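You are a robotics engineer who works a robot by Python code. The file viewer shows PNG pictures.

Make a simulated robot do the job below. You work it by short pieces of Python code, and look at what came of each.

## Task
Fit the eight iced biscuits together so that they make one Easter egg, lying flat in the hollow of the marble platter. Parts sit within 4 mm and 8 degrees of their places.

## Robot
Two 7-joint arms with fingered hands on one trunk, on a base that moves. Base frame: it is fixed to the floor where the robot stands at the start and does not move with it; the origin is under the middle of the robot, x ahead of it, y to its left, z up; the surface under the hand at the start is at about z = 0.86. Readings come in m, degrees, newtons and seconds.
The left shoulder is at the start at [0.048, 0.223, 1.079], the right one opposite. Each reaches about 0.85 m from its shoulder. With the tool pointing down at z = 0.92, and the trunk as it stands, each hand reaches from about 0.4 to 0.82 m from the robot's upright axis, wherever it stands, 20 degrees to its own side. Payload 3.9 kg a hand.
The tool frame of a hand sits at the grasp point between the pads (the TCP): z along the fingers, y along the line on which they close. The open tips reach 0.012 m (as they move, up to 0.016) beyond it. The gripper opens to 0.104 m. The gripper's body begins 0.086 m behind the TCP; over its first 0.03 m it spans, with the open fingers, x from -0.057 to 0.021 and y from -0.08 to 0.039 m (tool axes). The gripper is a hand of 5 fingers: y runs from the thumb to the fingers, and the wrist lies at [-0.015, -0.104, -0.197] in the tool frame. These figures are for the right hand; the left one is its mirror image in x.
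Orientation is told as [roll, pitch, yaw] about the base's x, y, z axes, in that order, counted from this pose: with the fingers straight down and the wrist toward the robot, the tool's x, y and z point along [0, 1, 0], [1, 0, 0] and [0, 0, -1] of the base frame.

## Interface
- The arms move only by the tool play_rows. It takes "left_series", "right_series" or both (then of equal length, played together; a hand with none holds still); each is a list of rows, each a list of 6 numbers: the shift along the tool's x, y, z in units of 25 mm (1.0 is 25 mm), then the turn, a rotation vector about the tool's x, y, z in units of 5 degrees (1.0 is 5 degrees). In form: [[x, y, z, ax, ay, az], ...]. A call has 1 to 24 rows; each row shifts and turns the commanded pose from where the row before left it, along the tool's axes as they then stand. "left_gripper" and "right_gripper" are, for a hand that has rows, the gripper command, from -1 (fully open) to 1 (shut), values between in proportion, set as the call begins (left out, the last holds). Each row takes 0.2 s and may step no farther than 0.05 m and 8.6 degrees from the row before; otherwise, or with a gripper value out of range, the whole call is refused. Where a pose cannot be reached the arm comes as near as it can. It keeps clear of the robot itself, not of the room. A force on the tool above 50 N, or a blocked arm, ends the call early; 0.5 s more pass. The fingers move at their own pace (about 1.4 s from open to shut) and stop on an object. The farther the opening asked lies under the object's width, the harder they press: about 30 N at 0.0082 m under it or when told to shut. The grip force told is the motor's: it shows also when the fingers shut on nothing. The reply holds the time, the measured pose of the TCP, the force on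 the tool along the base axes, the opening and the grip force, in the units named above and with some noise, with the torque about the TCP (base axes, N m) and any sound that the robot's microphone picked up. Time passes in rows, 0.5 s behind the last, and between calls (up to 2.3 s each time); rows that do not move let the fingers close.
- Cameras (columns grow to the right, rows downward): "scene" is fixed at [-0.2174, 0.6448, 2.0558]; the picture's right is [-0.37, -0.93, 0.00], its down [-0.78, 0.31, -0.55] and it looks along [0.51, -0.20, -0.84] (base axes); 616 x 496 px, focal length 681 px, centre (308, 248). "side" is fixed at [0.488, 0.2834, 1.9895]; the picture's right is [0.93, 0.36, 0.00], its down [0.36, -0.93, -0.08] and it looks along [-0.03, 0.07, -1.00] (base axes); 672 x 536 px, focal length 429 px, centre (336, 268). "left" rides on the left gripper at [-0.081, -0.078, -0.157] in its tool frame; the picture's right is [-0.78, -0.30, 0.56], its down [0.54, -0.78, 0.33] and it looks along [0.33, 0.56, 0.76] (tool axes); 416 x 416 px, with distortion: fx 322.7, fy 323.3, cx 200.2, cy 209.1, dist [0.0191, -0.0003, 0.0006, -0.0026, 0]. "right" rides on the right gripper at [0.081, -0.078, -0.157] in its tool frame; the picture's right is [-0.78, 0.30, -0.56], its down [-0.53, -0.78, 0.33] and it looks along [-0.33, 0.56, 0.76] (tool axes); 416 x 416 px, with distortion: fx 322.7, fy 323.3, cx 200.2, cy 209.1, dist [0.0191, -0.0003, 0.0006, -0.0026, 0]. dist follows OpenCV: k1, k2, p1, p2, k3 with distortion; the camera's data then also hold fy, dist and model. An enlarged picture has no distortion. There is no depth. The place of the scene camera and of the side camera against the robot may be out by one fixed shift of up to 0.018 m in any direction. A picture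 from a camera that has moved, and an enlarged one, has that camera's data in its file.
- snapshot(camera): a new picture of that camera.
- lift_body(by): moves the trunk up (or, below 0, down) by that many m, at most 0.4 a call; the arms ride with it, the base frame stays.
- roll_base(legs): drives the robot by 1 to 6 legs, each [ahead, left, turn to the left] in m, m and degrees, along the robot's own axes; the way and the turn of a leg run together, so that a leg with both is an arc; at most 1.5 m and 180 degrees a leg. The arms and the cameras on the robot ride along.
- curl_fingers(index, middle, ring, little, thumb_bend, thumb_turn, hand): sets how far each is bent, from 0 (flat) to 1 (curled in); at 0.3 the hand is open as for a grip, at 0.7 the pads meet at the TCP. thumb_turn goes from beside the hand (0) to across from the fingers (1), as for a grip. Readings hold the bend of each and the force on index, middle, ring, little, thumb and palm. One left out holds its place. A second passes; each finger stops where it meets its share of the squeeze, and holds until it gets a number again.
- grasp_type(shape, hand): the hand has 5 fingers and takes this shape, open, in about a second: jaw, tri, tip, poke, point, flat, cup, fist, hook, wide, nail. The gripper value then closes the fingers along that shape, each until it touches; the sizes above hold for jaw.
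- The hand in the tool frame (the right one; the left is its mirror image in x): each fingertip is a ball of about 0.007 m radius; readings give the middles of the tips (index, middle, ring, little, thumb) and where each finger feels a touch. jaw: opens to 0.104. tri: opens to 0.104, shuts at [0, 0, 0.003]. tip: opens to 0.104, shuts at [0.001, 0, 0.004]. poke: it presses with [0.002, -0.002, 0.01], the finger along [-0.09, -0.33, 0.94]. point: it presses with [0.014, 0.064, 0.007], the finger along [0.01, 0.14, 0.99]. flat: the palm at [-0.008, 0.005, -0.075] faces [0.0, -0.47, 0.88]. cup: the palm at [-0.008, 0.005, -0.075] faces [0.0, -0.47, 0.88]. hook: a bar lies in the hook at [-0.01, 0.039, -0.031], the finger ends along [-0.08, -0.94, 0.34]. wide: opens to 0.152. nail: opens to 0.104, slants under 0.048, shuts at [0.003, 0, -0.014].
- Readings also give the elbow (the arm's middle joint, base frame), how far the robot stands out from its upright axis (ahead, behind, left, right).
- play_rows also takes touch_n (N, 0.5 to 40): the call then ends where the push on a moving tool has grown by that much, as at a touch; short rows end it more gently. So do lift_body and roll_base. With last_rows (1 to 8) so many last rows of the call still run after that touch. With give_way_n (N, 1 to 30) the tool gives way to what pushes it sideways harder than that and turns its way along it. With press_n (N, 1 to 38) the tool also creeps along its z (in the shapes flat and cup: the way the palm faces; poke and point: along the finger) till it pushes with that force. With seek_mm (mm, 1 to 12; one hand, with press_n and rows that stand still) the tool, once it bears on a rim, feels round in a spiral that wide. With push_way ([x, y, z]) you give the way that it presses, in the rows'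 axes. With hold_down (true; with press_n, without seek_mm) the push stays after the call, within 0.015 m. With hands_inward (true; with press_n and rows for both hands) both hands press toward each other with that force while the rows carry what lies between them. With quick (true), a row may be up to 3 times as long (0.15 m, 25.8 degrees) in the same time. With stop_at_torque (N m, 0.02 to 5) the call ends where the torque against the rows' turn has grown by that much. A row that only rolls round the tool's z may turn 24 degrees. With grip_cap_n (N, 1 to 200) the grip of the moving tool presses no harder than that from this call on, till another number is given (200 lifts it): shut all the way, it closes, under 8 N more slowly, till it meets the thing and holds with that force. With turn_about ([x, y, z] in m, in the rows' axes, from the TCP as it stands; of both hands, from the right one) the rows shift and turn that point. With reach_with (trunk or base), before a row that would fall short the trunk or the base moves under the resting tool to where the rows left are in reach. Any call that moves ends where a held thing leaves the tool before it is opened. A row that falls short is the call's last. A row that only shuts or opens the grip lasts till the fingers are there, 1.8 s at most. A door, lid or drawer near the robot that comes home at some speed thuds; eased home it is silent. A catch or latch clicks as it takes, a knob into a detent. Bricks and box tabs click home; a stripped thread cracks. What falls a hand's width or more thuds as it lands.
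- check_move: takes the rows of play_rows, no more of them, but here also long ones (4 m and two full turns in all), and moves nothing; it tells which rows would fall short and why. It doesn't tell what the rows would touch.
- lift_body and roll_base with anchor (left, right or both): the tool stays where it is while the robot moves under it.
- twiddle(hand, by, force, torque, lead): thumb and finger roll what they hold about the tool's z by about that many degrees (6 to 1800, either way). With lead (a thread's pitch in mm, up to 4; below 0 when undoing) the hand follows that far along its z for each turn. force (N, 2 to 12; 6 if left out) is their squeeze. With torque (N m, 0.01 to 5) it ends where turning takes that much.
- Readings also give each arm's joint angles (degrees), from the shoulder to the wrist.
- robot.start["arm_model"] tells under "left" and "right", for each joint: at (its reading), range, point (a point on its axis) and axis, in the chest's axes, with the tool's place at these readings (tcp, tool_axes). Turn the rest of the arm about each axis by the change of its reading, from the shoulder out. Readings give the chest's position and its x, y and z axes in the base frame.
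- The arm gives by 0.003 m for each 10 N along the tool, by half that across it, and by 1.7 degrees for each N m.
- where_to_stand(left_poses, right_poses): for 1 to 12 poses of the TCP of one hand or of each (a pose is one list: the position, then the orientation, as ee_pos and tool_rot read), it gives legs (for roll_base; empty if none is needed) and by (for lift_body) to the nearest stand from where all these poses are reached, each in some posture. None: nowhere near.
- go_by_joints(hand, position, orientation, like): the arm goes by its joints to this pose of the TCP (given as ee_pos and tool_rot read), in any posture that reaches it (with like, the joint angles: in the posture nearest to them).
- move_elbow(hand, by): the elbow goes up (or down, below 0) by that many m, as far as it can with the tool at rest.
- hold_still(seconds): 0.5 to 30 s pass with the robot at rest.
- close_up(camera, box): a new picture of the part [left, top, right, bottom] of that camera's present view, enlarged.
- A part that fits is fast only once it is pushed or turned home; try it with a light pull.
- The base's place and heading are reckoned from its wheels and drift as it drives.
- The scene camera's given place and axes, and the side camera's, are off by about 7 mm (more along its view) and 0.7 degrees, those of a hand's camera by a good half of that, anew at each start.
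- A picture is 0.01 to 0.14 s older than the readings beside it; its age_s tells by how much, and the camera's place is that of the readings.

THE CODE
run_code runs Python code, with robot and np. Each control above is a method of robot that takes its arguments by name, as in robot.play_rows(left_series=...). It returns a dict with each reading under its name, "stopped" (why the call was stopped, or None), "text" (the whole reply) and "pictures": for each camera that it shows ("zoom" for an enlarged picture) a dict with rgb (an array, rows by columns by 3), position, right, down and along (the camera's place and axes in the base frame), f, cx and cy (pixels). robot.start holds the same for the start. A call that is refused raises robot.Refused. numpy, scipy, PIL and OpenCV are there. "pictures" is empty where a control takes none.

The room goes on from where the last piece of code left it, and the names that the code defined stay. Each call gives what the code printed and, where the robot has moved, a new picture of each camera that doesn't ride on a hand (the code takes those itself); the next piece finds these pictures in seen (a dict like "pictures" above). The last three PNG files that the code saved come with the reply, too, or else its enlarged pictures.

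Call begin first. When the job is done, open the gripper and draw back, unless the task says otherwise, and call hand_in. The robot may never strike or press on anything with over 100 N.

Request:
begin()

```text
The code runs in /workdir/runs/start0.
time_s: 0.0
left_ee_pos: [0.3319, 0.4092, 1.1759]
left_tool_rot: [-0.1, 0.0, 0.0]
left_ft_force: [0.3, 0.7, -0.5]
left_ft_torque: [-0.01, -0.01, 0.01]
left_width: 0.1036
left_gripper_force: 0.1
left_shape: jaw
left_bend: [0.3, 0.3, 0.3, 0.3, 0.3, 0.97]
left_finger forces: [0.0, 0.0, 0.0, 0.0, 0.0, 0.0]
left_fingertips: [[-0.0064, 0.0572, 0.0029], [0.0113, 0.0596, 0.0043], [0.0278, 0.0599, 0.0001], [0.0427, 0.0572, -0.019], [0.0005, -0.0595, 0.0018]]
left_joint angles: [36.1, 111.5, 16.6, 108.9, 112.5, -89.8, 23.6]
left_elbow: [0.0024, 0.5218, 1.1999]
right_ee_pos: [0.4313, 0.0615, 1.1411]
right_tool_rot: [-0.2, 0.1, 0.0]
right_ft_force: [-0.4, 0.0, 0.3]
right_ft_torque: [-0.02, 0.03, 0.01]
right_width: 0.1035
right_gripper_force: 0.0
right_shape: jaw
right_bend: [0.3, 0.3, 0.3, 0.3, 0.3, 0.97]
right_finger forces: [0.1, 0.0, 0.0, 0.0, 0.1, 0.0]
right_fingertips: [[0.0059, 0.0576, 0.0032], [-0.0106, 0.0585, 0.0041], [-0.0278, 0.0584, -0.0004], [-0.0429, 0.0566, -0.0184], [0.0, -0.0597, 0.0022]]
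right_joint angles: [132.3, 8.3, -80.1, 92.1, -91.8, 99.6, -96.5]
right_elbow: [0.3136, -0.2514, 1.2712]
trunk travel left (down, up): [-0.2, 0.191]
robot x, y, heading: [0.0018, -0.0005, 0.2]
stands out: [0.508, 0.415, 0.603, 0.308]
chest position: [0.0078, 0.0021, 1.0841]
chest axes: [[0.9913, -0.0003, -0.1317], [0.0, 1.0, -0.0021], [0.1317, 0.0021, 0.9913]]
at 0 s; pictures: scene, side
```

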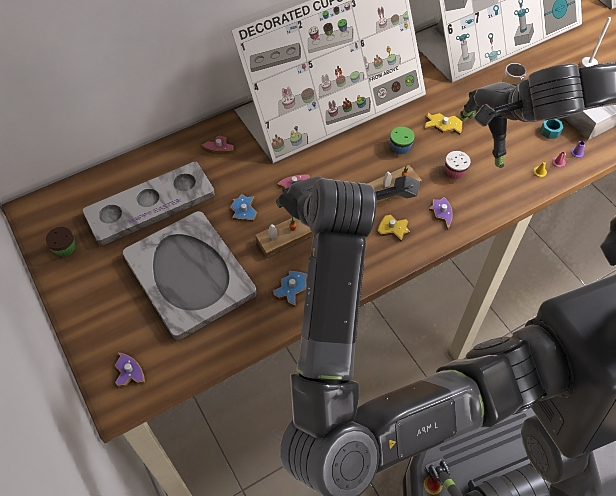

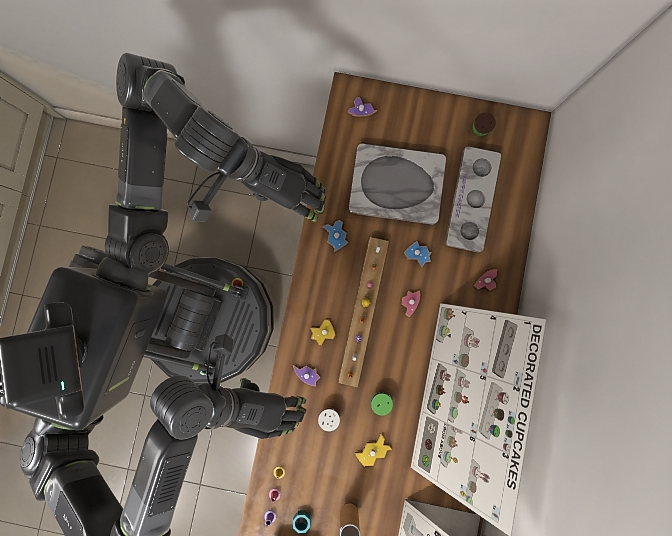

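```python
from PIL import Image
import json
print(robot.start.keys())
print(robot.start['arm_model'])
for k,p in robot.start['pictures'].items():
    print(k,{a:b for a,b in p.items() if a!='rgb'})
r=robot.close_up(camera='side',box=[330,70,530,270])
Image.fromarray(r['pictures']['zoom']['rgb']).save('a.png')
print({a:b for a,b in r['pictures']['zoom'].items() if a!='rgb'}, r['pictures']['zoom']['rgb'].shape)
r=robot.close_up(camera='side',box=[270,210,530,480])
Image.fromarray(r['pictures']['zoom']['rgb']).save('b.png')
r=robot.close_up(camera='scene',box=[80,170,320,410])
Image.fromarray(r['pictures']['zoom']['rgb']).save('c.png')
```

```text
dict_keys(['stopped', 'text', 'time_s', 'left_ee_pos', 'left_tool_rot', 'left_ft_force', 'left_ft_torque', 'left_width', 'left_gripper_force', 'left_shape', 'left_bend', 'left_finger forces', 'left_fingertips', 'left_joint angles', 'left_elbow', 'right_ee_pos', 'right_tool_rot', 'right_ft_force', 'right_ft_torque', 'right_width', 'right_gripper_force', 'right_shape', 'right_bend', 'right_finger forces', 'right_fingertips', 'right_joint angles', 'right_elbow', 'trunk travel left (down, up)', 'robot x, y, heading', 'stands out', 'chest position', 'chest axes', 'pictures', 'arm_model'])
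{'left': {'at': [36.07, 111.54, 16.58, 108.92, 112.51, -89.83, 23.58], 'range': [[-66.0, 170.0], [-23.0, 147.0], [-147.0, 147.0], [2.0, 144.0], [-164.0, 164.0], [-115.0, 115.0], [-172.0, 172.0]], 'point': [[0.0394, 0.1513, 0.0009], [0.0394, 0.2208, 0.001], [0.0181, 0.3121, 0.0304], [-0.0192, 0.5231, 0.1144], [0.0441, 0.5012, 0.1871], [0.1788, 0.4185, 0.3187], [0.2174, 0.4186, 0.2795]], 'axis': [[0.0003, -1.0, -0.0021], [0.808, -0.001, 0.5891], [0.2165, -0.9295, -0.2986], [0.7557, 0.3532, -0.5515], [-0.6549, 0.4018, -0.64], [-0.2852, -0.9157, -0.2831], [-0.7017, -0.0018, 0.7125]], 'slides': [False, False, False, False, False, False, False], 'tcp': [0.3083, 0.404, 0.1368], 'tool_axes': [[0.0001, 1.0, 0.0026], [0.9913, -0.0005, 0.1316], [0.1316, 0.0026, -0.9913]]}, 'right': {'at': [132.32, 8.33, -80.08, 92.11, -91.82, 99.61, -96.55], 'range': [[-66.0, 170.0], [-23.0, 147.0], [-147.0, 147.0], [2.0, 144.0], [-164.0, 164.0], [-115.0, 115.0], [-172.0, 172.0]], 'point': [[0.0395, -0.1558, 0.0002], [0.0395, -0.2253, 0.0001], [0.1114, -0.2397, 0.0656], [0.2789, -0.2537, 0.2228], [0.2899, -0.1612, 0.2557], [0.2821, 0.0401, 0.2971], [0.3207, 0.0402, 0.2578]], 'axis': [[0.0003, -1.0, -0.0021], [0.6735, 0.0017, -0.7392], [0.7314, -0.1461, 0.6661], [-0.6819, -0.1722, 0.7109], [-0.0377, 0.9789, 0.2009], [-0.7084, 0.1156, -0.6962], [0.7012, 0.0029, -0.713]], 'slides': [False, False, False, False, False, False, False], 'tcp': [0.4115, 0.0558, 0.1152], 'tool_axes': [[-0.0009, 1.0, 0.0032], [0.9914, 0.0004, 0.1309], [0.1309, 0.0033, -0.9914]]}}
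scene {'position': array([-0.2174,  0.6448,  2.0558]), 'right': array([-0.3735, -0.9276,  0.    ]), 'down': array([-0.7772,  0.3129, -0.5459]), 'along': array([ 0.5064, -0.2039, -0.8378]), 'f': 681.4, 'cx': 308.0, 'cy': 248.0, 'age_s': 0.098}
right {'position': array([0.3537, 0.1427, 1.2994]), 'right': array([ 0.2984, -0.7752,  0.5569]), 'down': array([-0.7766, -0.5364, -0.3305]), 'along': array([ 0.5548, -0.3339, -0.762 ]), 'f': 322.7, 'cx': 200.2, 'cy': 209.1, 'fy': 323.3, 'dist': array([ 0.0191, -0.0003,  0.0006, -0.0026,  0.    ]), 'model': 'radial', 'age_s': 0.048}
left {'position': array([0.2551, 0.3281, 1.3337]), 'right': array([-0.2976, -0.7769, -0.555 ]), 'down': array([-0.777 ,  0.5347, -0.332 ]), 'along': array([ 0.5547,  0.3324, -0.7628]), 'f': 322.7, 'cx': 200.2, 'cy': 209.1, 'fy': 323.3, 'dist': array([ 0.0191, -0.0003,  0.0006, -0.0026,  0.    ]), 'model': 'radial', 'age_s': 0.024}
side {'position': array([0.488 , 0.2834, 1.9895]), 'right': array([0.9338, 0.3578, 0.    ]), 'down': array([ 0.3568, -0.9311, -0.0758]), 'along': array([-0.0271,  0.0707, -0.9971]), 'f': 428.8, 'cx': 336.0, 'cy': 268.0, 'age_s': 0.112}
{'position': array([0.488 , 0.2834, 1.9895]), 'right': array([0.9338, 0.3578, 0.    ]), 'down': array([ 0.3568, -0.9311, -0.0758]), 'along': array([-0.0271,  0.0707, -0.9971]), 'f': 1149.2, 'cx': 84.1, 'cy': 530.6, 'age_s': 0.112} (536, 672, 3)
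at 0 s; pictures: a.png, b.png, c.png
```

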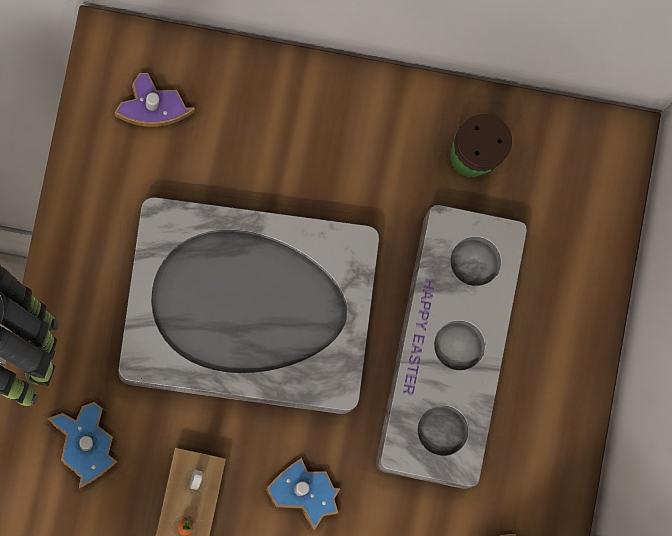

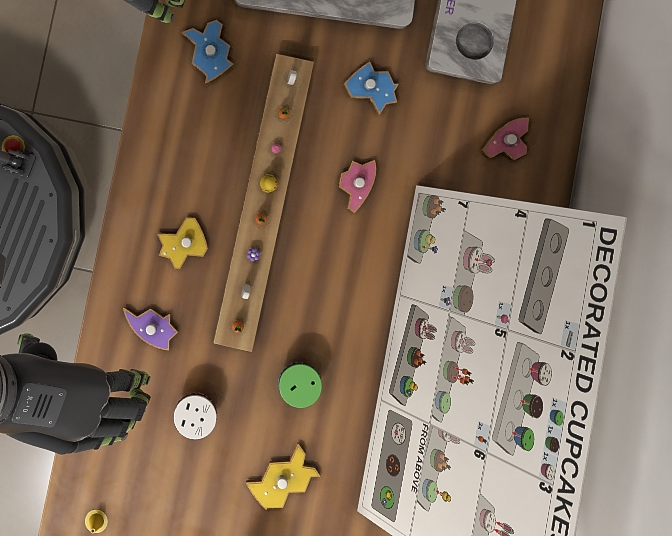

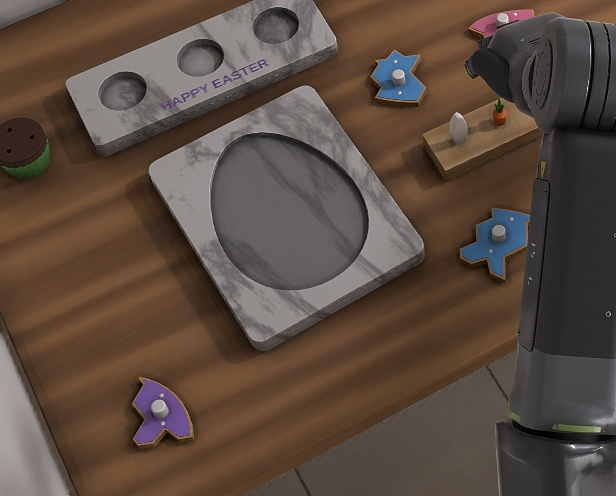

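```python
import cv2, pickle
from scipy.spatial.transform import Rotation as Rot
def proj(p,X):
    X=np.asarray(X,float)
    d=X-p['position']
    x=d@p['right'];y=d@p['down'];z=d@p['along']
    xn=x/z;yn=y/z
    if 'dist' in p and p['dist'] is not None:
        k1,k2,p1,p2,k3=p['dist']
        r2=xn*xn+yn*yn
        rad=1+k1*r2+k2*r2*r2+k3*r2**3
        xd=xn*rad+2*p1*xn*yn+p2*(r2+2*xn*xn)
        yd=yn*rad+p1*(r2+2*yn*yn)+2*p2*xn*yn
        xn,yn=xd,yd
    return np.stack([p['cx']+p['f']*xn,p['cy']+p.get('fy',p['f'])*yn],-1)
def ray(p,u,v):
    xn=(u-p['cx'])/p['f'];yn=(v-p['cy'])/p.get('fy',p['f'])
    if 'dist' in p and p['dist'] is not None:
        q=cv2.undistortPoints(np.array([[[xn,yn]]],float),np.eye(3),np.array(p['dist'],float))[0,0]
        xn,yn=q
    d=p['along']+xn*p['right']+yn*p['down']
    return d/np.linalg.norm(d)
def hit(p,u,v,z):
    d=ray(p,u,v);t=(z-p['position'][2])/d[2]
    return p['position']+t*d
def rect(p,c,z,half=0.06,res=0.00025,off=0.0):
    # top-down view: image right = +x, image up = +y
    hx,hy=(half,half) if np.isscalar(half) else half
    nx=int(round(2*hx/res));ny=int(round(2*hy/res))
    xs=c[0]-hx+(np.arange(nx)+.5)*res; ys=c[1]+hy-(np.arange(ny)+.5)*res
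    X,Y=np.meshgrid(xs,ys)
    uv=proj(p,np.stack([X,Y,np.full_like(X,z)],-1))-off
    return cv2.remap(p['rgb'],uv[...,0].astype(np.float32),uv[...,1].astype(np.float32),cv2.INTER_CUBIC)
def zoom(cam,u,v,w=112):
    W,H={'side':(672,536),'scene':(616,496)}.get(cam,(416,416))
    h=w*H/W
    l=min(max(0,u-w/2),W-w);t=min(max(0,v-h/2),H-h)
    return robot.close_up(camera=cam,box=[int(l),int(t),int(l+w),int(round(int(t)+h))])['pictures']['zoom']
px={'puA':(361,107),'blA':(336,235),'blB':(417,253),'piA':(486,280),'piB':(411,303),'yeA':(322,332),'puB':(306,376),'yeB':(373,452)}
side=robot.start['pictures']['side']
Z={}
tiles=[]
C0={}
for k,(u,v) in px.items():
    Z[k]=zoom('side',u,v)
    c=hit(side,u,v,0.87);C0[k]=c
    print(k,c.round(4))
    im=rect(Z[k],c,0.87,0.06,0.0003).copy()
    cv2.putText(im,k,(5,20),0,0.7,(255,255,255),2)
    tiles.append(im)
Image.fromarray(np.vstack([np.hstack(tiles[:4]),np.hstack(tiles[4:])])).save('a.png')
Z['pl']=zoom('side',398,183,130)
c=hit(side,398,183,0.88);print(c)
Image.fromarray(rect(Z['pl'],c,0.88,0.15,0.0003)).save('b.png')
Image.fromarray(np.hstack([robot.start['pictures']['left']['rgb'],robot.start['pictures']['right']['rgb']])).save('c.png')
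```

```text
puA [0.3648 0.7933 0.87  ]
blA [0.4264 0.4442 0.87  ]
blB [0.642  0.4757 0.87  ]
piA [0.8348 0.4736 0.87  ]
piB [0.6725 0.3473 0.87  ]
yeA [0.4832 0.1946 0.87  ]
puB [0.4852 0.0754 0.87  ]
yeB [ 0.7126 -0.0406  0.87  ]
[0.53001559 0.63023809 0.88      ]
at 0 s; pictures: a.png, b.png, c.png
```

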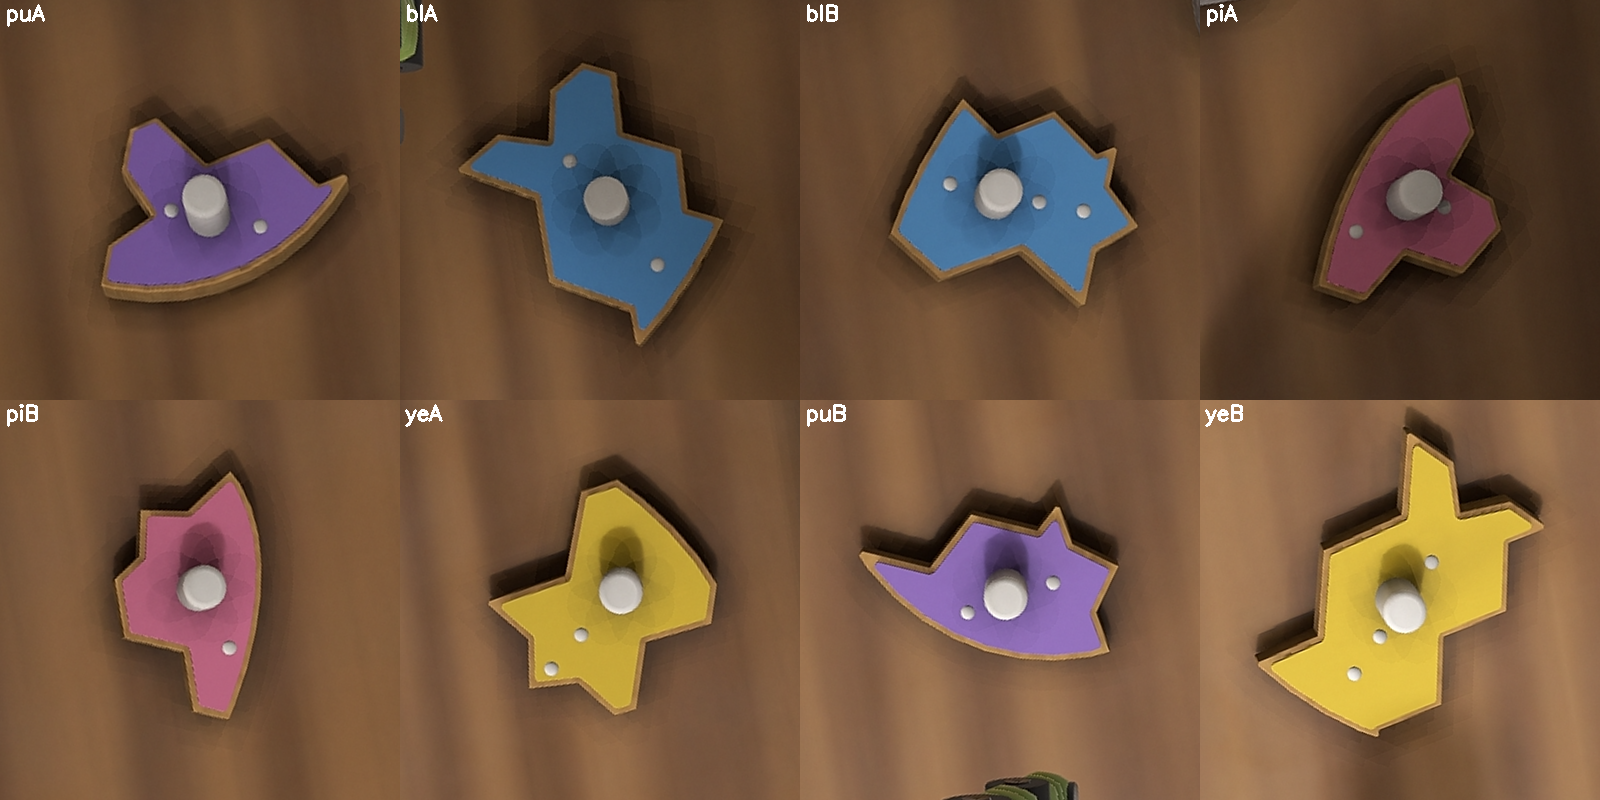

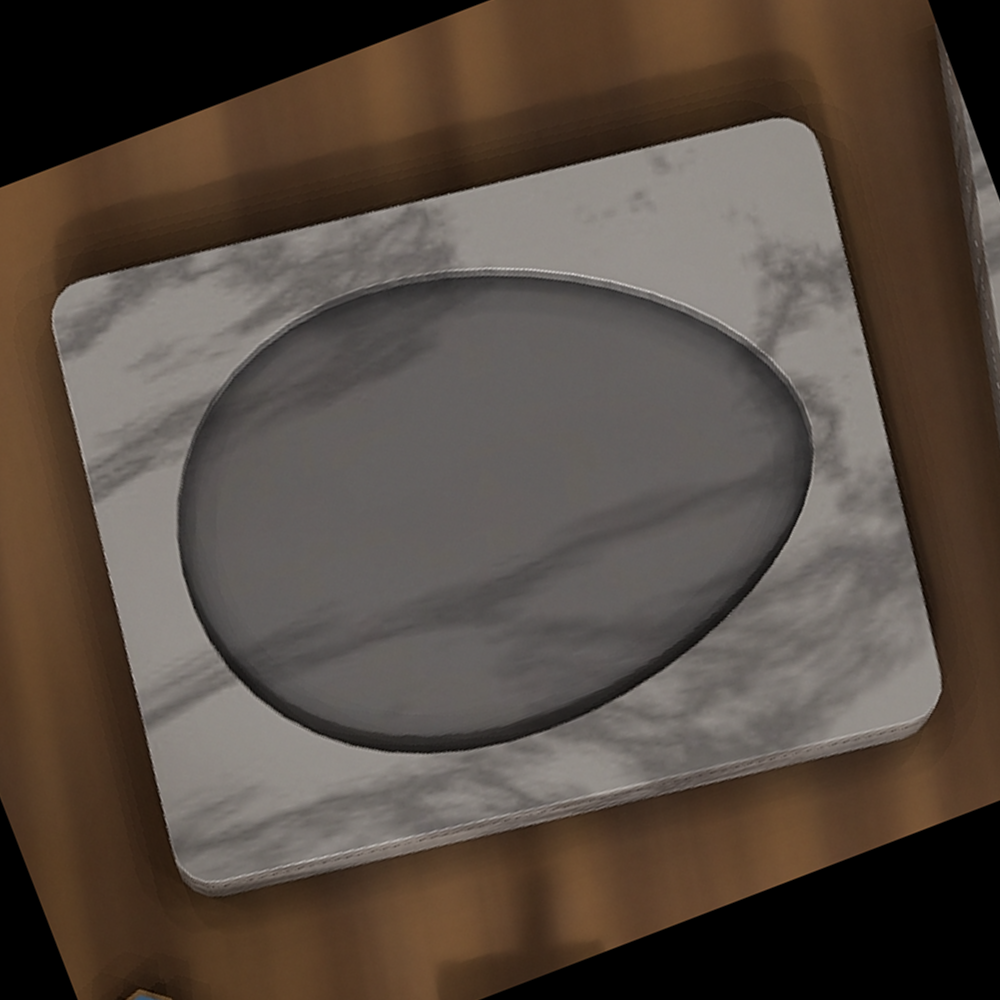

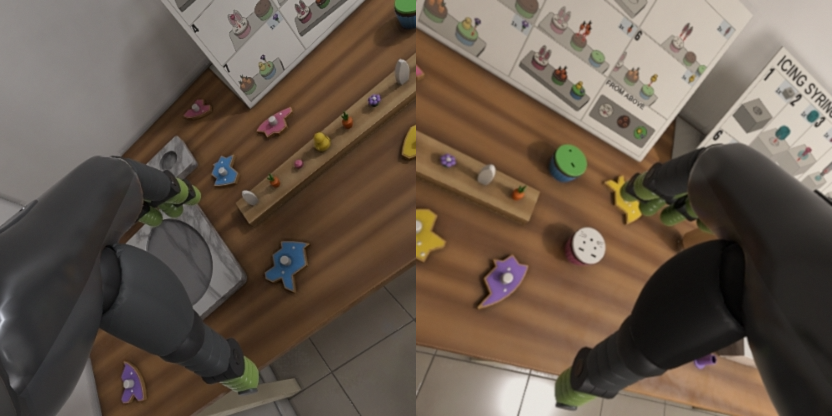

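```python
man={
'puA':([(345,175),(320,183),(270,138),(208,162),(157,119),(131,128),(122,172),(151,216),(108,246),(103,284)],[(150,288),(200,282),(250,265),(300,232),(330,200)],(0,0)),
'blA':([(722,220),(686,210),(680,149),(622,133),(616,72),(585,63),(551,91),(550,140),(498,135),(459,169),(536,199),(550,284),(632,313),(640,344)],[(668,313),(698,270)],(400,0)),
'blB':([(890,233),(939,279),(1021,252),(1084,304),(1096,252),(1137,226),(1110,188),(1116,148),(1098,154),(1054,112),(999,133),(963,99)],[(935,140),(910,185)],(800,0)),
'piA':([(1319,284),(1367,298),(1408,254),(1466,270),(1501,229),(1494,199),(1451,174),(1474,132),(1459,77)],[(1420,96),(1380,132),(1350,180),(1330,230)],(1200,0)),
'piB':([(230,472),(188,512),(141,510),(139,558),(115,580),(124,638),(184,652),(193,711),(229,718)],[(247,665),(259,605),(259,545),(247,500)],(0,400)),
'yeA':([(617,480),(581,492),(566,577),(489,602),(529,639),(529,688),(579,683),(615,714),(635,709),(644,640),(712,623),(716,583)],[(690,542),(655,507)],(400,400)),
'puB':([(1109,651),(1098,613),(1117,566),(1070,545),(1058,507),(1039,527),(971,514),(931,561),(860,552)],[(895,595),(945,631),(1000,653),(1055,659)],(800,400)),
'yeB':([(1377,736),(1379,730),(1440,704),(1443,635),(1505,610),(1508,543),(1543,526),(1509,502),(1459,515),(1453,462),(1409,432),(1402,516),(1324,550),(1320,640),(1258,661)],[(1295,693),(1335,718)],(1200,400))}
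poly={};arc={}
for k,(v,a,o) in man.items():
    f=lambda q:np.stack([(np.array(q,float)[:,0]-o[0]-200)*0.3,-(np.array(q,float)[:,1]-o[1]-200)*0.3],1)
    poly[k]=f(v+a); arc[k]=f([v[-1]]+a+[v[0]])
    P=poly[k];print(k,0.5*np.sum(P[:,0]*np.roll(P[:,1],-1)-P[:,1]*np.roll(P[:,0],-1)))
egg_px=np.array([(178,530),(183,480),(200,428),(230,378),(280,328),(340,293),(410,273),(480,268),(560,273),(640,288),(710,317),(770,358),(802,405),(814,455),(804,510),(775,565),(725,622),(660,675),(590,715),(510,743),(430,753),(350,744),(280,713),(225,663),(190,597)],float)
from scipy.interpolate import splprep,splev
E=np.stack([(egg_px[:,0]-500)*0.3,-(egg_px[:,1]-500)*0.3],1)[::-1]
tck,_=splprep(np.vstack([E,E[:1]]).T,s=1.0,per=1)
EG=np.array(splev(np.linspace(0,1,720,endpoint=False),tck)).T
print(0.5*np.sum(EG[:,0]*np.roll(EG[:,1],-1)-EG[:,1]*np.roll(EG[:,0],-1)))
T=np.roll(EG,-1,0)-np.roll(EG,1,0);T/=np.linalg.norm(T,axis=1)[:,None];N=np.stack([-T[:,1],T[:,0]],1)
EI=EG+2.0*N
from scipy.spatial import cKDTree
tr=cKDTree(EI)
def R2(a): return np.array([[np.cos(a),-np.sin(a)],[np.sin(a),np.cos(a)]])
cands={}
for k in poly:
    A=arc[k];L=np.linalg.norm(A[-1]-A[0]);out=[]
    for i in range(0,720,2):
        idx=(i+np.arange(1,200))%720
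        j=idx[np.argmin(abs(np.linalg.norm(EI[idx]-EI[i],axis=1)-L))]
        d=EI[j]-EI[i];e=A[-1]-A[0]
        a=np.arctan2(d[1],d[0])-np.arctan2(e[1],e[0])
        t=EI[i]-R2(a)@A[0]
        err=tr.query(A@R2(a).T+t)[0].max()
        out.append((i,j,a,t,err))
    cands[k]=out
    print(k,'chord',L.round(1),'best',[ (o[0],round(o[4],2)) for o in sorted(out,key=lambda o:o[4])[:8]])
def mask(P,s=1.0):
    m=np.zeros((int(200*s),int(240*s)),np.uint8)
    cv2.fillPoly(m,[np.round(np.stack([(P[:,0]+120)*s,(100-P[:,1])*s],1)*16).astype(np.int32)],1,shift=4);return m
keys=list(poly)
M={k:np.array([mask(poly[k]@R2(o[2]).T+o[3]).ravel() for o in cands[k]],np.float32) for k in keys}
OV={(a,b):M[a]@M[b].T for a in keys for b in keys if a!=b}
U={k:np.array([30*o[4]**2 for o in cands[k]]) for k in keys}
rng=np.random.default_rng(0);res=[]
for it in range(300):
    s={k:rng.integers(360) for k in keys}
    for Tm in list(np.geomspace(200,1,40))+[0.01]*4:
        for k in keys:
            c=U[k]+sum(OV[k,b][:,s[b]] for b in keys if b!=k)
            p=np.exp(-(c-c.min())/Tm);s[k]=rng.choice(360,p=p/p.sum())
    cost=sum(U[k][s[k]] for k in keys)+0.5*sum(OV[a,b][s[a],s[b]] for a,b in OV)
    res.append((cost,dict(s)))
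res.sort(key=lambda x:x[0]);print([round(r[0]) for r in res[:15]])
col={'pu':(150,90,200),'bl':(70,130,200),'pi':(220,100,140),'ye':(220,190,40)}
def draw(pose,s=4):
    im=np.full((200*s,240*s,3),60,np.uint8)
    f=lambda P:np.round(np.stack([(P[:,0]+120)*s,(100-P[:,1])*s],1)).astype(np.int32)
    cv2.polylines(im,[f(EG)],True,(255,255,255),1)
    for k,(a,t) in pose.items():
        cv2.fillPoly(im,[f(poly[k]@R2(a).T+t)],col[k[:2]])
    for k,(a,t) in pose.items():
        cv2.polylines(im,[f(poly[k]@R2(a).T+t)],True,(0,0,0),1)
        cv2.putText(im,k,tuple(int(x) for x in f(t[None])[0]),0,0.6,(255,255,255),2)
    return im
pose={k:(cands[k][res[0][1][k]][2],cands[k][res[0][1][k]][3]) for k in keys}
Image.fromarray(draw(pose)).save('a.png')
for k in pose: print(k,np.degrees(pose[k][0]).round(1),pose[k][1].round(1))
```

```text
puA 2153.34
blA 2966.67
blB 2637.99
piA 1989.5399999999997
piB 1994.985
yeA 2452.95
puB 2077.3799999999997
yeB 3324.915
21500.32412982137
puA chord 79.6 best [(626, np.float64(0.29)), (628, np.float64(0.3)), (624, np.float64(0.3)), (634, np.float64(0.31)), (622, np.float64(0.32)), (636, np.float64(0.32)), (638, np.float64(0.33)), (630, np.float64(0.33))]
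blA chord 44.6 best [(502, np.float64(0.21)), (396, np.float64(0.23)), (504, np.float64(0.23)), (500, np.float64(0.24)), (398, np.float64(0.24)), (400, np.float64(0.25)), (512, np.float64(0.25)), (402, np.float64(0.26))]
blB chord 45.8 best [(476, np.float64(0.26)), (474, np.float64(0.26)), (478, np.float64(0.27)), (472, np.float64(0.28)), (176, np.float64(0.28)), (178, np.float64(0.28)), (174, np.float64(0.29)), (180, np.float64(0.29))]
piA chord 75.0 best [(350, np.float64(0.49)), (16, np.float64(0.55)), (352, np.float64(0.57)), (18, np.float64(0.57)), (14, np.float64(0.59)), (348, np.float64(0.59)), (20, np.float64(0.6)), (22, np.float64(0.62))]
piB chord 73.8 best [(240, np.float64(0.33)), (238, np.float64(0.59)), (242, np.float64(0.73)), (236, np.float64(0.8)), (244, np.float64(0.99)), (234, np.float64(1.01)), (566, np.float64(1.03)), (568, np.float64(1.04))]
yeA chord 42.9 best [(42, np.float64(0.25)), (44, np.float64(0.25)), (40, np.float64(0.25)), (46, np.float64(0.26)), (48, np.float64(0.26)), (50, np.float64(0.26)), (52, np.float64(0.27)), (38, np.float64(0.27))]
puB chord 80.4 best [(624, np.float64(0.22)), (626, np.float64(0.25)), (622, np.float64(0.27)), (632, np.float64(0.3)), (620, np.float64(0.31)), (630, np.float64(0.32)), (634, np.float64(0.34)), (628, np.float64(0.35))]
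yeB chord 42.2 best [(386, np.float64(0.26)), (384, np.float64(0.26)), (388, np.float64(0.26)), (390, np.float64(0.26)), (518, np.float64(0.26)), (392, np.float64(0.26)), (516, np.float64(0.27)), (394, np.float64(0.27))]
[218, 671, 731, 781, 781, 781, 787, 936, 984, 1204, 1214, 1214, 1214, 1246, 1277]
puA -68.4 [-59.7 -35.2]
blA -28.9 [ 23.8 -23.9]
blB 294.6 [ 7.2 41.5]
piA 267.8 [55.2 38.7]
piB -28.8 [65.  -9.7]
yeA -127.0 [-14.9 -42.7]
puB -95.4 [-75.5  14.7]
yeB -131.4 [-30.8  23.2]
at 0 s; pictures: a.png
```

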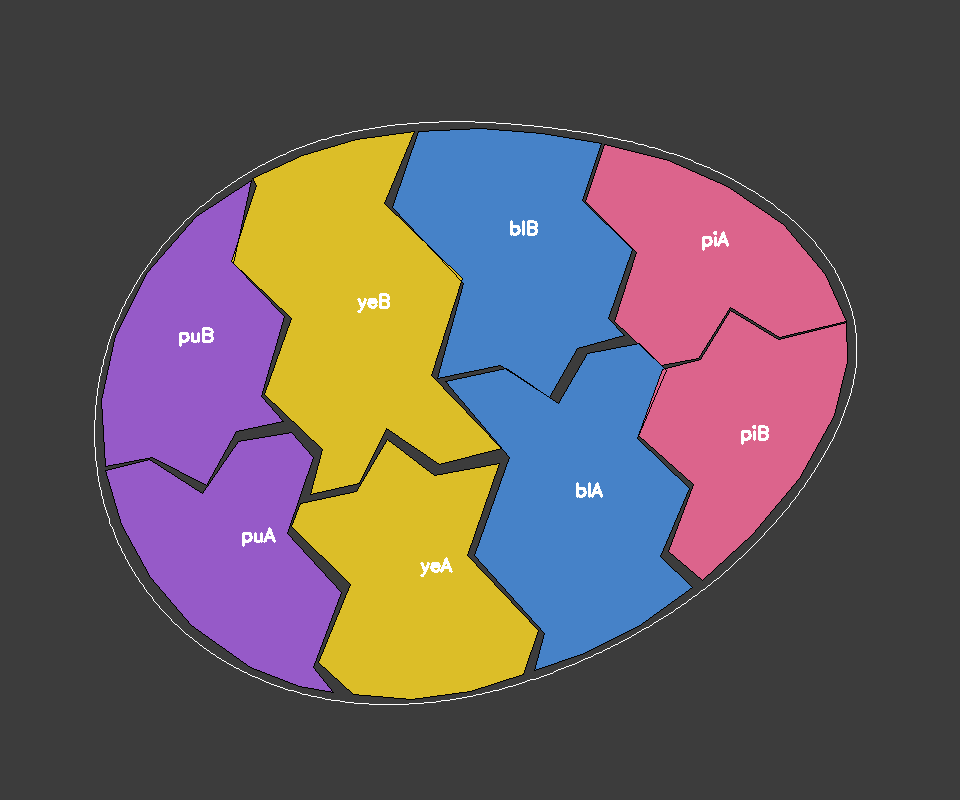

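```python
import time
scene=robot.start['pictures']['scene']
for nm,(u,v,z) in {'tableFL':(334,72,.86),'tableBL':(552,112,.86),'tableF':(245,530,.86),'wallfloor1':(0,98,0),'wallfloor2':(110,125,0),'cardFL':(441,304,.86),'cardFR':(411,468,.86),'basefront':(273,320,0.15),'rack1':(378,238,.88),'rack2':(349,385,.88)}.items():
    print(nm,hit(side,u,v,z).round(3))
def tri(obs):
    A=np.zeros((3,3));b=np.zeros(3)
    for p,u,v in obs:
        d=ray(p,u,v);Q=np.eye(3)-np.outer(d,d);A+=Q;b+=Q@p['position']
    X=np.linalg.solve(A,b)
    return X,[np.linalg.norm(np.cross(X-p['position'],ray(p,u,v))).round(4) for p,u,v in obs]
print('card top L',tri([(side,546,319),(scene,232,30)]))
print('card bot L',tri([(side,441,304),(scene,273,163)]))
print('table FL',tri([(side,334,72),(scene,103,441)]))
print('puA',tri([(side,361,107),(scene,128,367)]))
for sh in ['tri','tip']:
    r=robot.grasp_type(shape=sh,hand='left');print(sh,r['left_fingertips'],r['left_width'])
    for g in [0.3,0.7]:
        r=robot.play_rows(left_series=[[0]*6]*5,left_gripper=g);print(g,r['left_fingertips'],r['left_width'],r['left_bend'])
    Image.fromarray(robot.snapshot(camera='left')['pictures']['left']['rgb']).resize((832,832)).save(sh+'.png')
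print(r['text'])
print(r['pictures'].keys())
```

```text
tableFL [0.26  0.864 0.86 ]
tableBL [0.853 0.97  0.86 ]
tableF [ 0.48  -0.338  0.86 ]
wallfloor1 [-1.364  0.611  0.   ]
wallfloor2 [-0.819  0.678 -0.   ]
cardFL [0.749 0.374 0.86 ]
cardFR [ 0.819 -0.046  0.86 ]
basefront [0.267 0.11  0.15 ]
rack1 [0.532 0.475 0.88 ]
rack2 [0.595 0.095 0.88 ]
card top L (array([0.86867985, 0.38353909, 1.1613977 ]), [np.float64(0.013), np.float64(0.013)])
card bot L (array([0.73468547, 0.35964298, 0.8892372 ]), [np.float64(0.0134), np.float64(0.0134)])
table FL (array([0.26021302, 0.84612037, 0.87896537]), [np.float64(0.0081), np.float64(0.0081)])
puA (array([0.36546639, 0.76926432, 0.9065335 ]), [np.float64(0.0076), np.float64(0.0076)])
tri [[-0.0087, 0.0577, 0.0029], [0.0089, 0.0596, 0.0042], [0.0248, -0.0075, -0.0506], [0.0369, -0.0092, -0.0566], [0.0005, -0.0595, 0.0018]] 0.1022
0.3 [[-0.0082, 0.0259, 0.0031], [0.0098, 0.0249, 0.0031], [0.0255, -0.0071, -0.0544], [0.0364, -0.0078, -0.0617], [0.001, -0.0264, 0.0027]] 0.0369 [0.55, 0.56, 0.95, 0.96, 0.55, 1.0]
0.7 [[-0.0081, 0.0147, 0.0045], [0.0095, 0.0151, 0.0031], [0.0255, -0.0065, -0.0559], [0.0364, -0.0078, -0.0617], [0.0, -0.0145, 0.0036]] 0.0153 [0.65, 0.64, 0.95, 0.96, 0.65, 1.0]
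tip [[-0.0005, 0.0576, 0.0025], [0.0092, -0.0041, -0.0418], [0.0255, -0.0065, -0.0559], [0.0364, -0.0078, -0.0617], [0.0, -0.0592, 0.0024]] 0.0968
0.3 [[0.0001, 0.0244, 0.0039], [0.009, -0.0035, -0.047], [0.0251, -0.0066, -0.0546], [0.0373, -0.008, -0.0604], [0.0005, -0.0259, 0.0033]] 0.0372 [0.56, 0.93, 0.95, 0.96, 0.55, 1.0]
0.7 [[-0.0003, 0.0136, 0.0037], [0.009, -0.0035, -0.047], [0.0251, -0.0066, -0.0546], [0.0368, -0.0083, -0.0623], [0.0001, -0.0161, 0.0035]] 0.0151 [0.64, 0.93, 0.95, 0.96, 0.64, 1.0]
time_s: 10.8
left_ee_pos: [0.3318, 0.4076, 1.1775]
left_tool_rot: [-0.2, 0.1, 0.0]
left_ft_force: [-0.7, -0.7, -0.4]
left_mean force: [-0.11, -0.09, -0.11]
left_ft_torque: [0.0, 0.03, 0.01]
left_width: 0.0151
left_gripper_force: 0.0
left_shape: tip
left_bend: [0.64, 0.93, 0.95, 0.96, 0.64, 1.0]
left_finger forces: [0.0, 0.1, 0.1, 0.1, 0.0, 0.1]
left_fingertips: [[-0.0003, 0.0136, 0.0037], [0.009, -0.0035, -0.047], [0.0251, -0.0066, -0.0546], [0.0368, -0.0083, -0.0623], [0.0001, -0.0161, 0.0035]]
left_joint angles: [35.9, 111.9, 16.8, 108.8, 112.9, -89.8, 23.7]
left_elbow: [0.005, 0.5244, 1.2009]
right_ee_pos: [0.4314, 0.0618, 1.1413]
right_tool_rot: [-0.2, 0.1, 0.0]
right_ft_force: [0.2, -0.7, 0.2]
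right_mean force: [-0.03, -0.09, -0.12]
right_ft_torque: [0.0, 0.01, -0.01]
right_width: 0.1035
right_gripper_force: 0.0
right_shape: jaw
right_bend: [0.3, 0.3, 0.3, 0.3, 0.3, 0.97]
right_finger forces: [0.0, 0.0, 0.0, 0.0, 0.0, 0.0]
right_fingertips: [[0.0059, 0.0576, 0.0032], [-0.0106, 0.0585, 0.0041], [-0.0278, 0.0584, -0.0004], [-0.0429, 0.0566, -0.0184], [0.0, -0.0597, 0.0022]]
right_joint angles: [132.3, 8.2, -80.1, 92.0, -91.8, 99.6, -96.6]
right_elbow: [0.3136, -0.2514, 1.2712]
left joints allow a turn about the tool's z of: [110.0, -110.0]
trunk travel left (down, up): [-0.2, 0.191]
robot x, y, heading: [0.0018, -0.0005, 0.2]
stands out: [0.508, 0.415, 0.603, 0.307]
chest position: [0.0078, 0.0021, 1.0841]
chest axes: [[0.9913, -0.0003, -0.1317], [0.0, 1.0, -0.0021], [0.1317, 0.0021, 0.9913]]
dict_keys([])
at 11 s; pictures: scene, side, tri.png, tip.png
```

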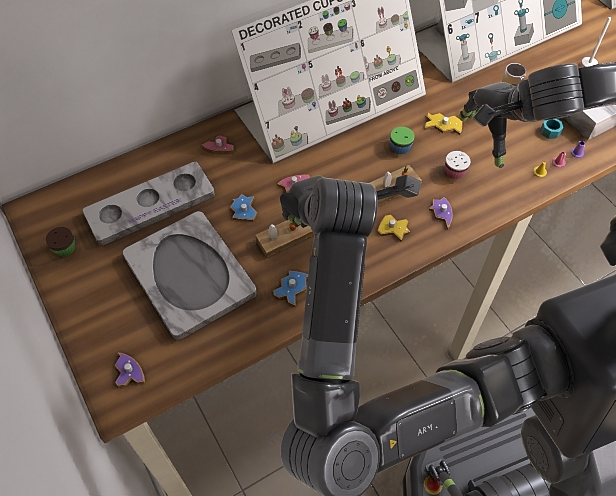

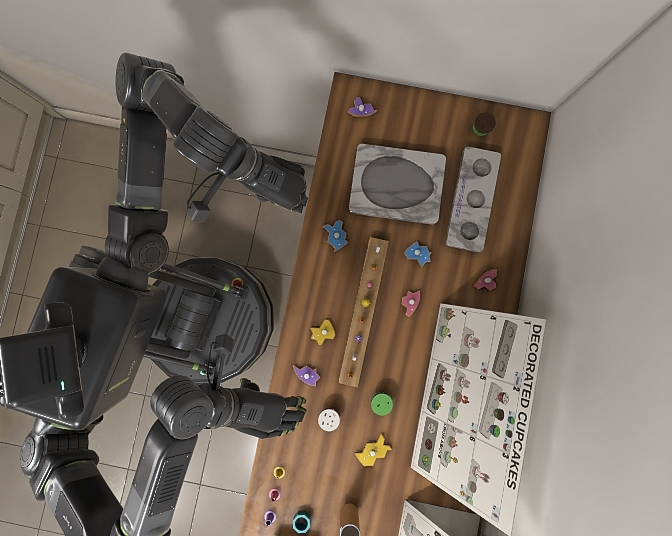

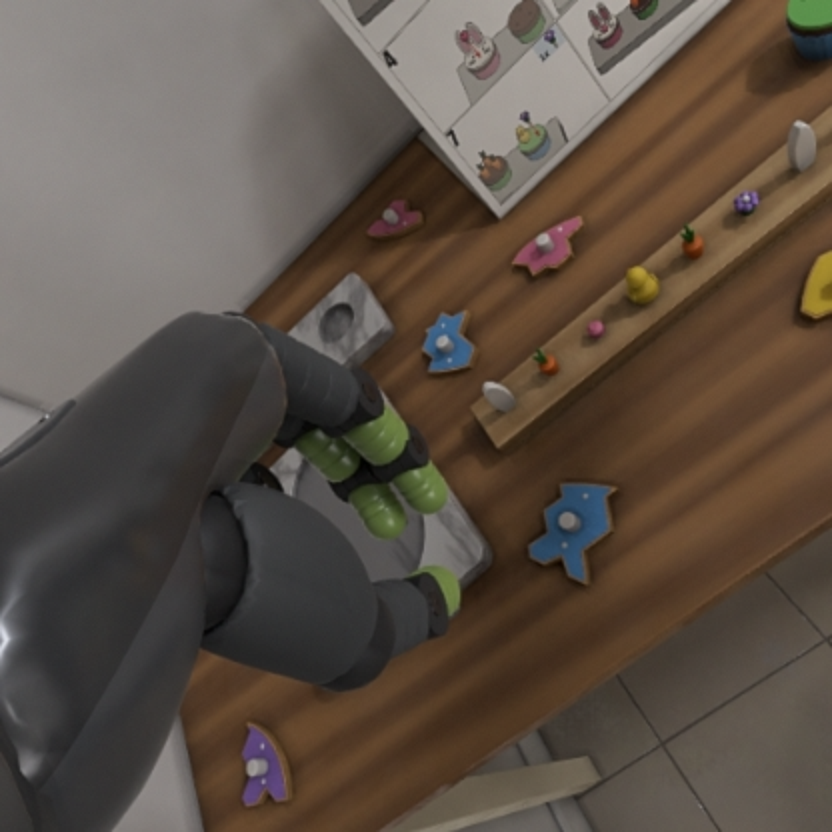

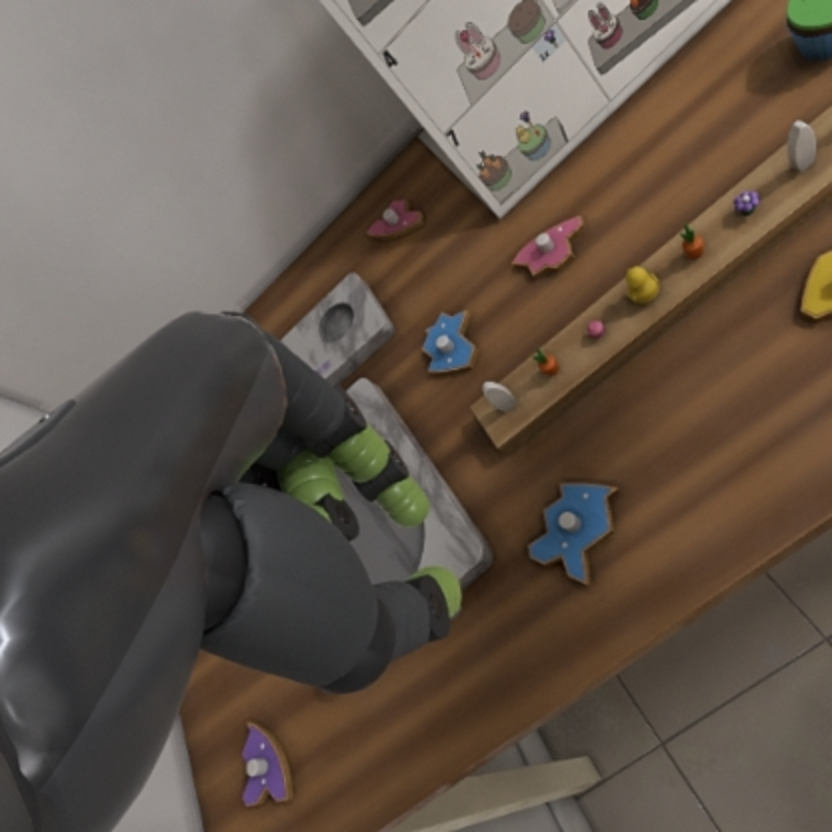

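```python
from scipy.optimize import least_squares
R0=np.array([[0,1,0],[1,0,0],[0,0,-1.]]).T
def Rm(rpy): return Rot.from_euler('xyz',rpy,degrees=True).as_matrix()@R0
def rpy(R): return Rot.from_matrix(R@R0.T).as_euler('xyz',degrees=True)
S={'r':r}
AM=robot.start['arm_model']
def fk(h,q,st=None):
    st=st or S['r']
    m=AM[h];Rc=np.array(st['chest axes']).T;pc=np.array(st['chest position'])
    R=np.eye(3);t=np.zeros(3);pts=[]
    for i in range(7):
        a=np.array(m['axis'][i]);a/=np.linalg.norm(a);p=np.array(m['point'][i])
        pts.append(R@p+t)
        Ri=Rot.from_rotvec(a*np.radians(q[i]-m['at'][i])).as_matrix()
        t=t+R@(p-Ri@p);R=R@Ri
    P=R@np.array(m['tcp'])+t;Rt=R@np.array(m['tool_axes']).T
    return Rc@P+pc,Rc@Rt,np.array(pts)@Rc.T+pc
print(fk('left',r['left_joint angles']))
def ik(h,P,R,q0,st=None):
    rg=np.array(AM[h]['range'])
    def f(q):
        p,Rt,_=fk(h,q,st)
        return np.r_[(p-P)*1000,Rot.from_matrix(Rt@R.T).as_rotvec()*300,(q-q0)*0.003]
    s=least_squares(f,np.clip(q0,rg[:,0]+3,rg[:,1]-3),bounds=(rg[:,0]+2,rg[:,1]-2),max_nfev=60)
    return s.x,np.linalg.norm(s.fun[:6])
q0=np.array(r['left_joint angles'])
pts={'platter_near':(0.46,0.62),'platter_far':(0.60,0.66),**{k:C0[k][:2] for k in C0}}
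for k,c in pts.items():
    o=[]
    for yaw in range(-90,151,15):
        q,e=ik('left',np.array([c[0],c[1],0.89]),Rm([0,0,yaw]),q0)
        if e<1:o.append(yaw)
    print(k,o)
```

```text
(array([0.33075572, 0.40509007, 1.17983687]), array([[-4.67519169e-04,  1.00000695e+00, -1.00566648e-03],
       [ 1.00000482e+00,  3.86782981e-04, -1.15887881e-03],
       [-1.17298567e-03, -1.00482972e-03, -1.00001185e+00]]), array([[0.04697575, 0.15339007, 1.07948546],
       [0.04698878, 0.22289028, 1.0794386 ],
       [0.02956803, 0.31402957, 1.11175187],
       [0.00323468, 0.52462357, 1.2007825 ],
       [0.07554045, 0.50277597, 1.26455213],
       [0.22650393, 0.42023922, 1.37724905],
       [0.25956562, 0.42020343, 1.33327628]]))
platter_near [-60, -45, -30, -15, 0, 15, 30, 45, 60, 75, 90, 105, 120, 135, 150]
platter_far [15, 30, 45, 60, 75]
puA [0, 15, 30, 45, 60, 75, 90, 105, 120, 135]
blA [-90, -75, -60, -45, -30, -15, 0, 15, 30, 45, 60, 75, 90, 105, 120, 135, 150]
blB [-45, -30, -15, 0, 15, 30, 45, 60, 75]
piA []
piB [-60, -45, -30, -15, 0, 15, 30]
yeA [-90, -75, -60, -45, -30, -15, 0, 15, 30, 45]
puB [-90, -75, -60, -45, -30, -15]
yeB []
at 11 s; pictures: none, as the robot has not moved
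```

```python
print('leg foot',hit(scene,460,357,0),'left leg', hit(scene,150,445,0.82))
def stand(bx,by,hd):
    Rz=Rot.from_euler('z',hd,degrees=True).as_matrix()
    return {'chest axes':(Rz@np.array(r['chest axes']).T).T,'chest position':Rz@np.array(r['chest position'])+[bx,by,0]}
wn=np.array([0.176,-0.984]);wp=np.array([0.26,0.864])
def walld(p): return (np.asarray(p)[...,:2]-wp)@wn
t0=time.time()
for b in [(0.15,0.12,0),(0.17,0.17,5)]:
    st=stand(*b);print(b)
    for k,c in pts.items():
        o=[];q=q0
        for yaw in range(-90,121,15):
            q,e=ik('left',np.array([c[0],c[1],0.89]),Rm([0,0,yaw]),q0,st)
            if e<1:o.append((yaw,int(100*walld(fk('left',q,st)[2]).min())))
        print(k,o)
print(time.time()-t0)
```

```text
leg foot [ 0.44649756 -0.1568914   0.        ] left leg [0.23975574 0.77097161 0.82      ]
(0.15, 0.12, 0)
platter_near [(-90, 16), (-75, 16), (-60, 16), (-45, 18), (-30, 19), (-15, 21), (0, 22), (15, 21), (30, 22), (45, 20), (60, 19), (75, 19), (90, 19), (105, 18), (120, 21)]
platter_far [(-90, 16), (-75, 15), (-60, 15), (-45, 16), (-30, 17), (-15, 18), (0, 18), (15, 19), (30, 18), (45, 18), (60, 20), (75, 21), (90, 21), (105, 26), (120, 27)]
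puA [(-90, -1), (-75, -1), (-60, -1), (-45, 0), (-30, 0), (-15, 3), (0, 5), (15, 7), (30, 9), (45, 11), (60, 13), (75, 14), (90, 15), (105, 16), (120, 16)]
blA [(-90, 21), (-75, 22), (-60, 23), (-45, 24)]
blB [(-90, 28), (-75, 26), (-60, 25), (-45, 23), (-30, 22), (-15, 21), (0, 22), (15, 22), (30, 26), (45, 27), (60, 26), (75, 34), (90, 32), (105, 34), (120, 36)]
piA [(-45, 38), (-30, 37), (-15, 33), (0, 35), (15, 36), (30, 37)]
piB [(-90, 33), (-75, 32), (-60, 30), (-45, 28), (-30, 28), (-15, 30), (0, 32), (15, 34), (30, 36), (45, 37), (60, 37)]
yeA [(-90, 34), (-75, 33), (-60, 32)]
puB []
yeB []
(0.17, 0.17, 5)
platter_near [(-90, 12), (-75, 12), (-60, 14), (-45, 16), (-30, 17), (-15, 18), (0, 18), (15, 17), (30, 14), (75, 12), (90, 13), (105, 18), (120, 17)]
platter_far [(-90, 16), (-75, 15), (-60, 15), (-45, 14), (-30, 14), (-15, 13), (0, 12), (15, 13), (30, 14), (45, 15), (60, 16), (75, 16), (90, 20), (105, 20), (120, 22)]
puA [(-90, -1), (-75, -1), (-60, -1), (-45, 0), (-30, 0), (-15, 3), (0, 5), (15, 7), (30, 9), (45, 11), (60, 13), (75, 14), (90, 15), (105, 15), (120, 15)]
blA [(-90, 14), (-75, 14)]
blB [(-90, 23), (-75, 23), (-60, 19), (-45, 20), (-30, 17), (-15, 20), (0, 20), (15, 22), (30, 25), (45, 28), (60, 29), (75, 28), (90, 29)]
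piA []
piB [(-90, 28), (-75, 27), (-60, 26), (-45, 27), (-30, 27), (-15, 29), (0, 29), (15, 29)]
yeA [(-75, 30)]
puB []
yeB []
36.15699553489685
at 11 s; pictures: none, as the robot has not moved
```

```python
rot={k:(np.degrees(pose[k][0])+180)%360-180 for k in pose}
PC=np.array([0.530,0.630])
for k in keys:
    tg=PC+pose[k][1]/1000
    for py in ([60] if k!='yeB' else [20,60]):
        P=[[*C0[k][:2],0.89,0,0,py],[*tg,0.90,0,0,py+rot[k]]]
        w=robot.where_to_stand(left_poses=[[float(x) for x in p] for p in P])
        print(k,py,w['text'][:300])
def rodr(a,th):
    K=np.array([[0,-a[2],a[1]],[a[2],0,-a[0]],[-a[1],a[0],0]]);return np.eye(3)+np.sin(th)*K+(1-np.cos(th))*K@K
AMn={h:dict(ax=np.array(AM[h]['axis'])/np.linalg.norm(AM[h]['axis'],axis=1)[:,None],pt=np.array(AM[h]['point']),at=np.array(AM[h]['at']),tcp=np.array(AM[h]['tcp']),Rt=np.array(AM[h]['tool_axes']).T,rg=np.array(AM[h]['range'])) for h in AM}
def fkj(h,q):
    m=AMn[h];R=np.eye(3);t=np.zeros(3);ps=[];ax=[]
    for i in range(7):
        p=m['pt'][i];ps.append(R@p+t);ax.append(R@m['ax'][i])
        Ri=rodr(m['ax'][i],np.radians(q[i]-m['at'][i]));t=t+R@(p-Ri@p);R=R@Ri
    return R@m['tcp']+t,R@m['Rt'],np.array(ps),np.array(ax)
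def ik2(h,P,R,q0,st=None,n=60):
    st=st or S['r'];Rc=np.array(st['chest axes']).T;pc=np.array(st['chest position'])
    P=Rc.T@(P-pc);R=Rc.T@R;rg=AMn[h]['rg'];q=np.array(q0,float)
    for it in range(n):
        p,Rt,ps,ax=fkj(h,q)
        e=np.r_[P-p,0.2*cv2.Rodrigues(R@Rt.T)[0].ravel()]
        if np.linalg.norm(e)<3e-4:break
        J=np.vstack([np.cross(ax,p-ps).T,0.2*ax.T])
        w=np.ones(7)
        for _ in range(3):
            dq=np.degrees(w*((J*w).T@np.linalg.solve((J*w)@(J*w).T+2e-4*np.eye(6),e)))
            b=((q<=rg[:,0]+3.01)&(dq<0))|((q>=rg[:,1]-3.01)&(dq>0))
            if not b.any():break
            w[b]=0
        dq*=min(1,20/abs(dq).max()) if abs(dq).max()>0 else 0
        q=np.clip(q+dq,rg[:,0]+3,rg[:,1]-3)
    return q,np.linalg.norm(e)*1000
t0=time.time()
for b,dz in [((0.12,0.12,0),0.0),((0.12,0.12,0),0.12),((0.18,0.1,0),0.15)]:
    st=stand(*b);st['chest position']=st['chest position']+[0,0,dz];print(b,dz)
    for k,c in pts.items():
        o=[]
        for yaw in range(-90,121,15):
            q,e=ik2('left',np.array([c[0],c[1],0.89]),Rm([0,0,yaw]),q0,st)
            if e<1:o.append(yaw)
        print(k,o)
print(time.time()-t0)
```

```text
puA 60 legs: [[0.0, 0.075, 0.0]]
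by: 0.0
blA 60 legs: [[0.0, 0.075, 0.0]]
by: 0.0
blB 60 legs: [[0.075, 0.075, 0.0]]
by: 0.0
piA 60 legs: [[0.225, 0.075, 0.0]]
by: 0.0
piB 60 legs: [[0.075, 0.075, 0.0]]
by: 0.0
yeA 60 legs: [[0.15, 0.075, 0.0]]
by: 0.0
puB 60 legs: [[0.15, 0.075, 0.0]]
by: 0.0
yeB 20 legs: [[0.3, 0.15, 0.0]]
by: 0.0
yeB 60 legs: [[0.225, 0.075, 0.0], [0.0, 0.0, -15.0]]
by: 0.0
(0.12, 0.12, 0) 0.0
platter_near [-90, -75, -60, -45, -30, -15, 0, 15, 30, 45, 60, 75, 90, 105, 120]
platter_far [-90, -75, -60, -45, -30, -15, 0, 15, 30, 45, 60, 75, 90, 105, 120]
puA [-75, -60, -45, -30, -15, 0, 15, 30, 45, 60, 75, 90, 105, 120]
blA [-90, -75, -60, -45]
blB [-90, -75, -60, -45, -30, -15, 0, 15, 30, 45, 60, 75, 90, 105, 120]
piA []
piB [-90, -75, -60, -45, -30, -15, 0, 15, 30, 45]
yeA [-90, -75, -60, -45]
puB []
yeB []
(0.12, 0.12, 0) 0.12
platter_near [-90, -75, -60, -45, -30, -15, 0, 15, 30, 45, 60, 75, 90, 105, 120]
platter_far [-90, -75, -60, -45, -30, -15, 0, 15, 30, 45, 60, 75, 90, 105, 120]
puA [-90, -75, -60, -45, -30, -15, 0, 15, 30, 45, 60, 75, 90, 105, 120]
blA [-90, -75, -60, -45, -30]
blB [-90, -75, -60, -45, -30, -15, 0, 15, 30, 45, 60, 75]
piA []
piB [-60, -45, -30, -15, 0, 15]
yeA [-90, -75, -60]
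puB []
yeB []
(0.18, 0.1, 0) 0.15
platter_near [-90, -75, -60, -45, -30, -15, 0, 15, 30, 45, 60, 75, 90, 105, 120]
platter_far [-90, -75, -60, -45, -30, -15, 0, 15, 30, 45, 60, 75, 90, 105, 120]
puA [-90, -75, -60, -45, -30, -15, 0, 15, 30, 45, 60, 75, 90, 105, 120]
blA [-90, -75, -60, -45, -30]
blB [-90, -75, -60, -45, -30, -15, 0, 15, 30, 45, 60, 75, 90]
piA []
piB [-90, -75, -60, -45, -30, -15, 0, 15]
yeA [-90, -75, -60]
puB []
yeB []
6.6952805519104
at 11 s; pictures: scene, side
```

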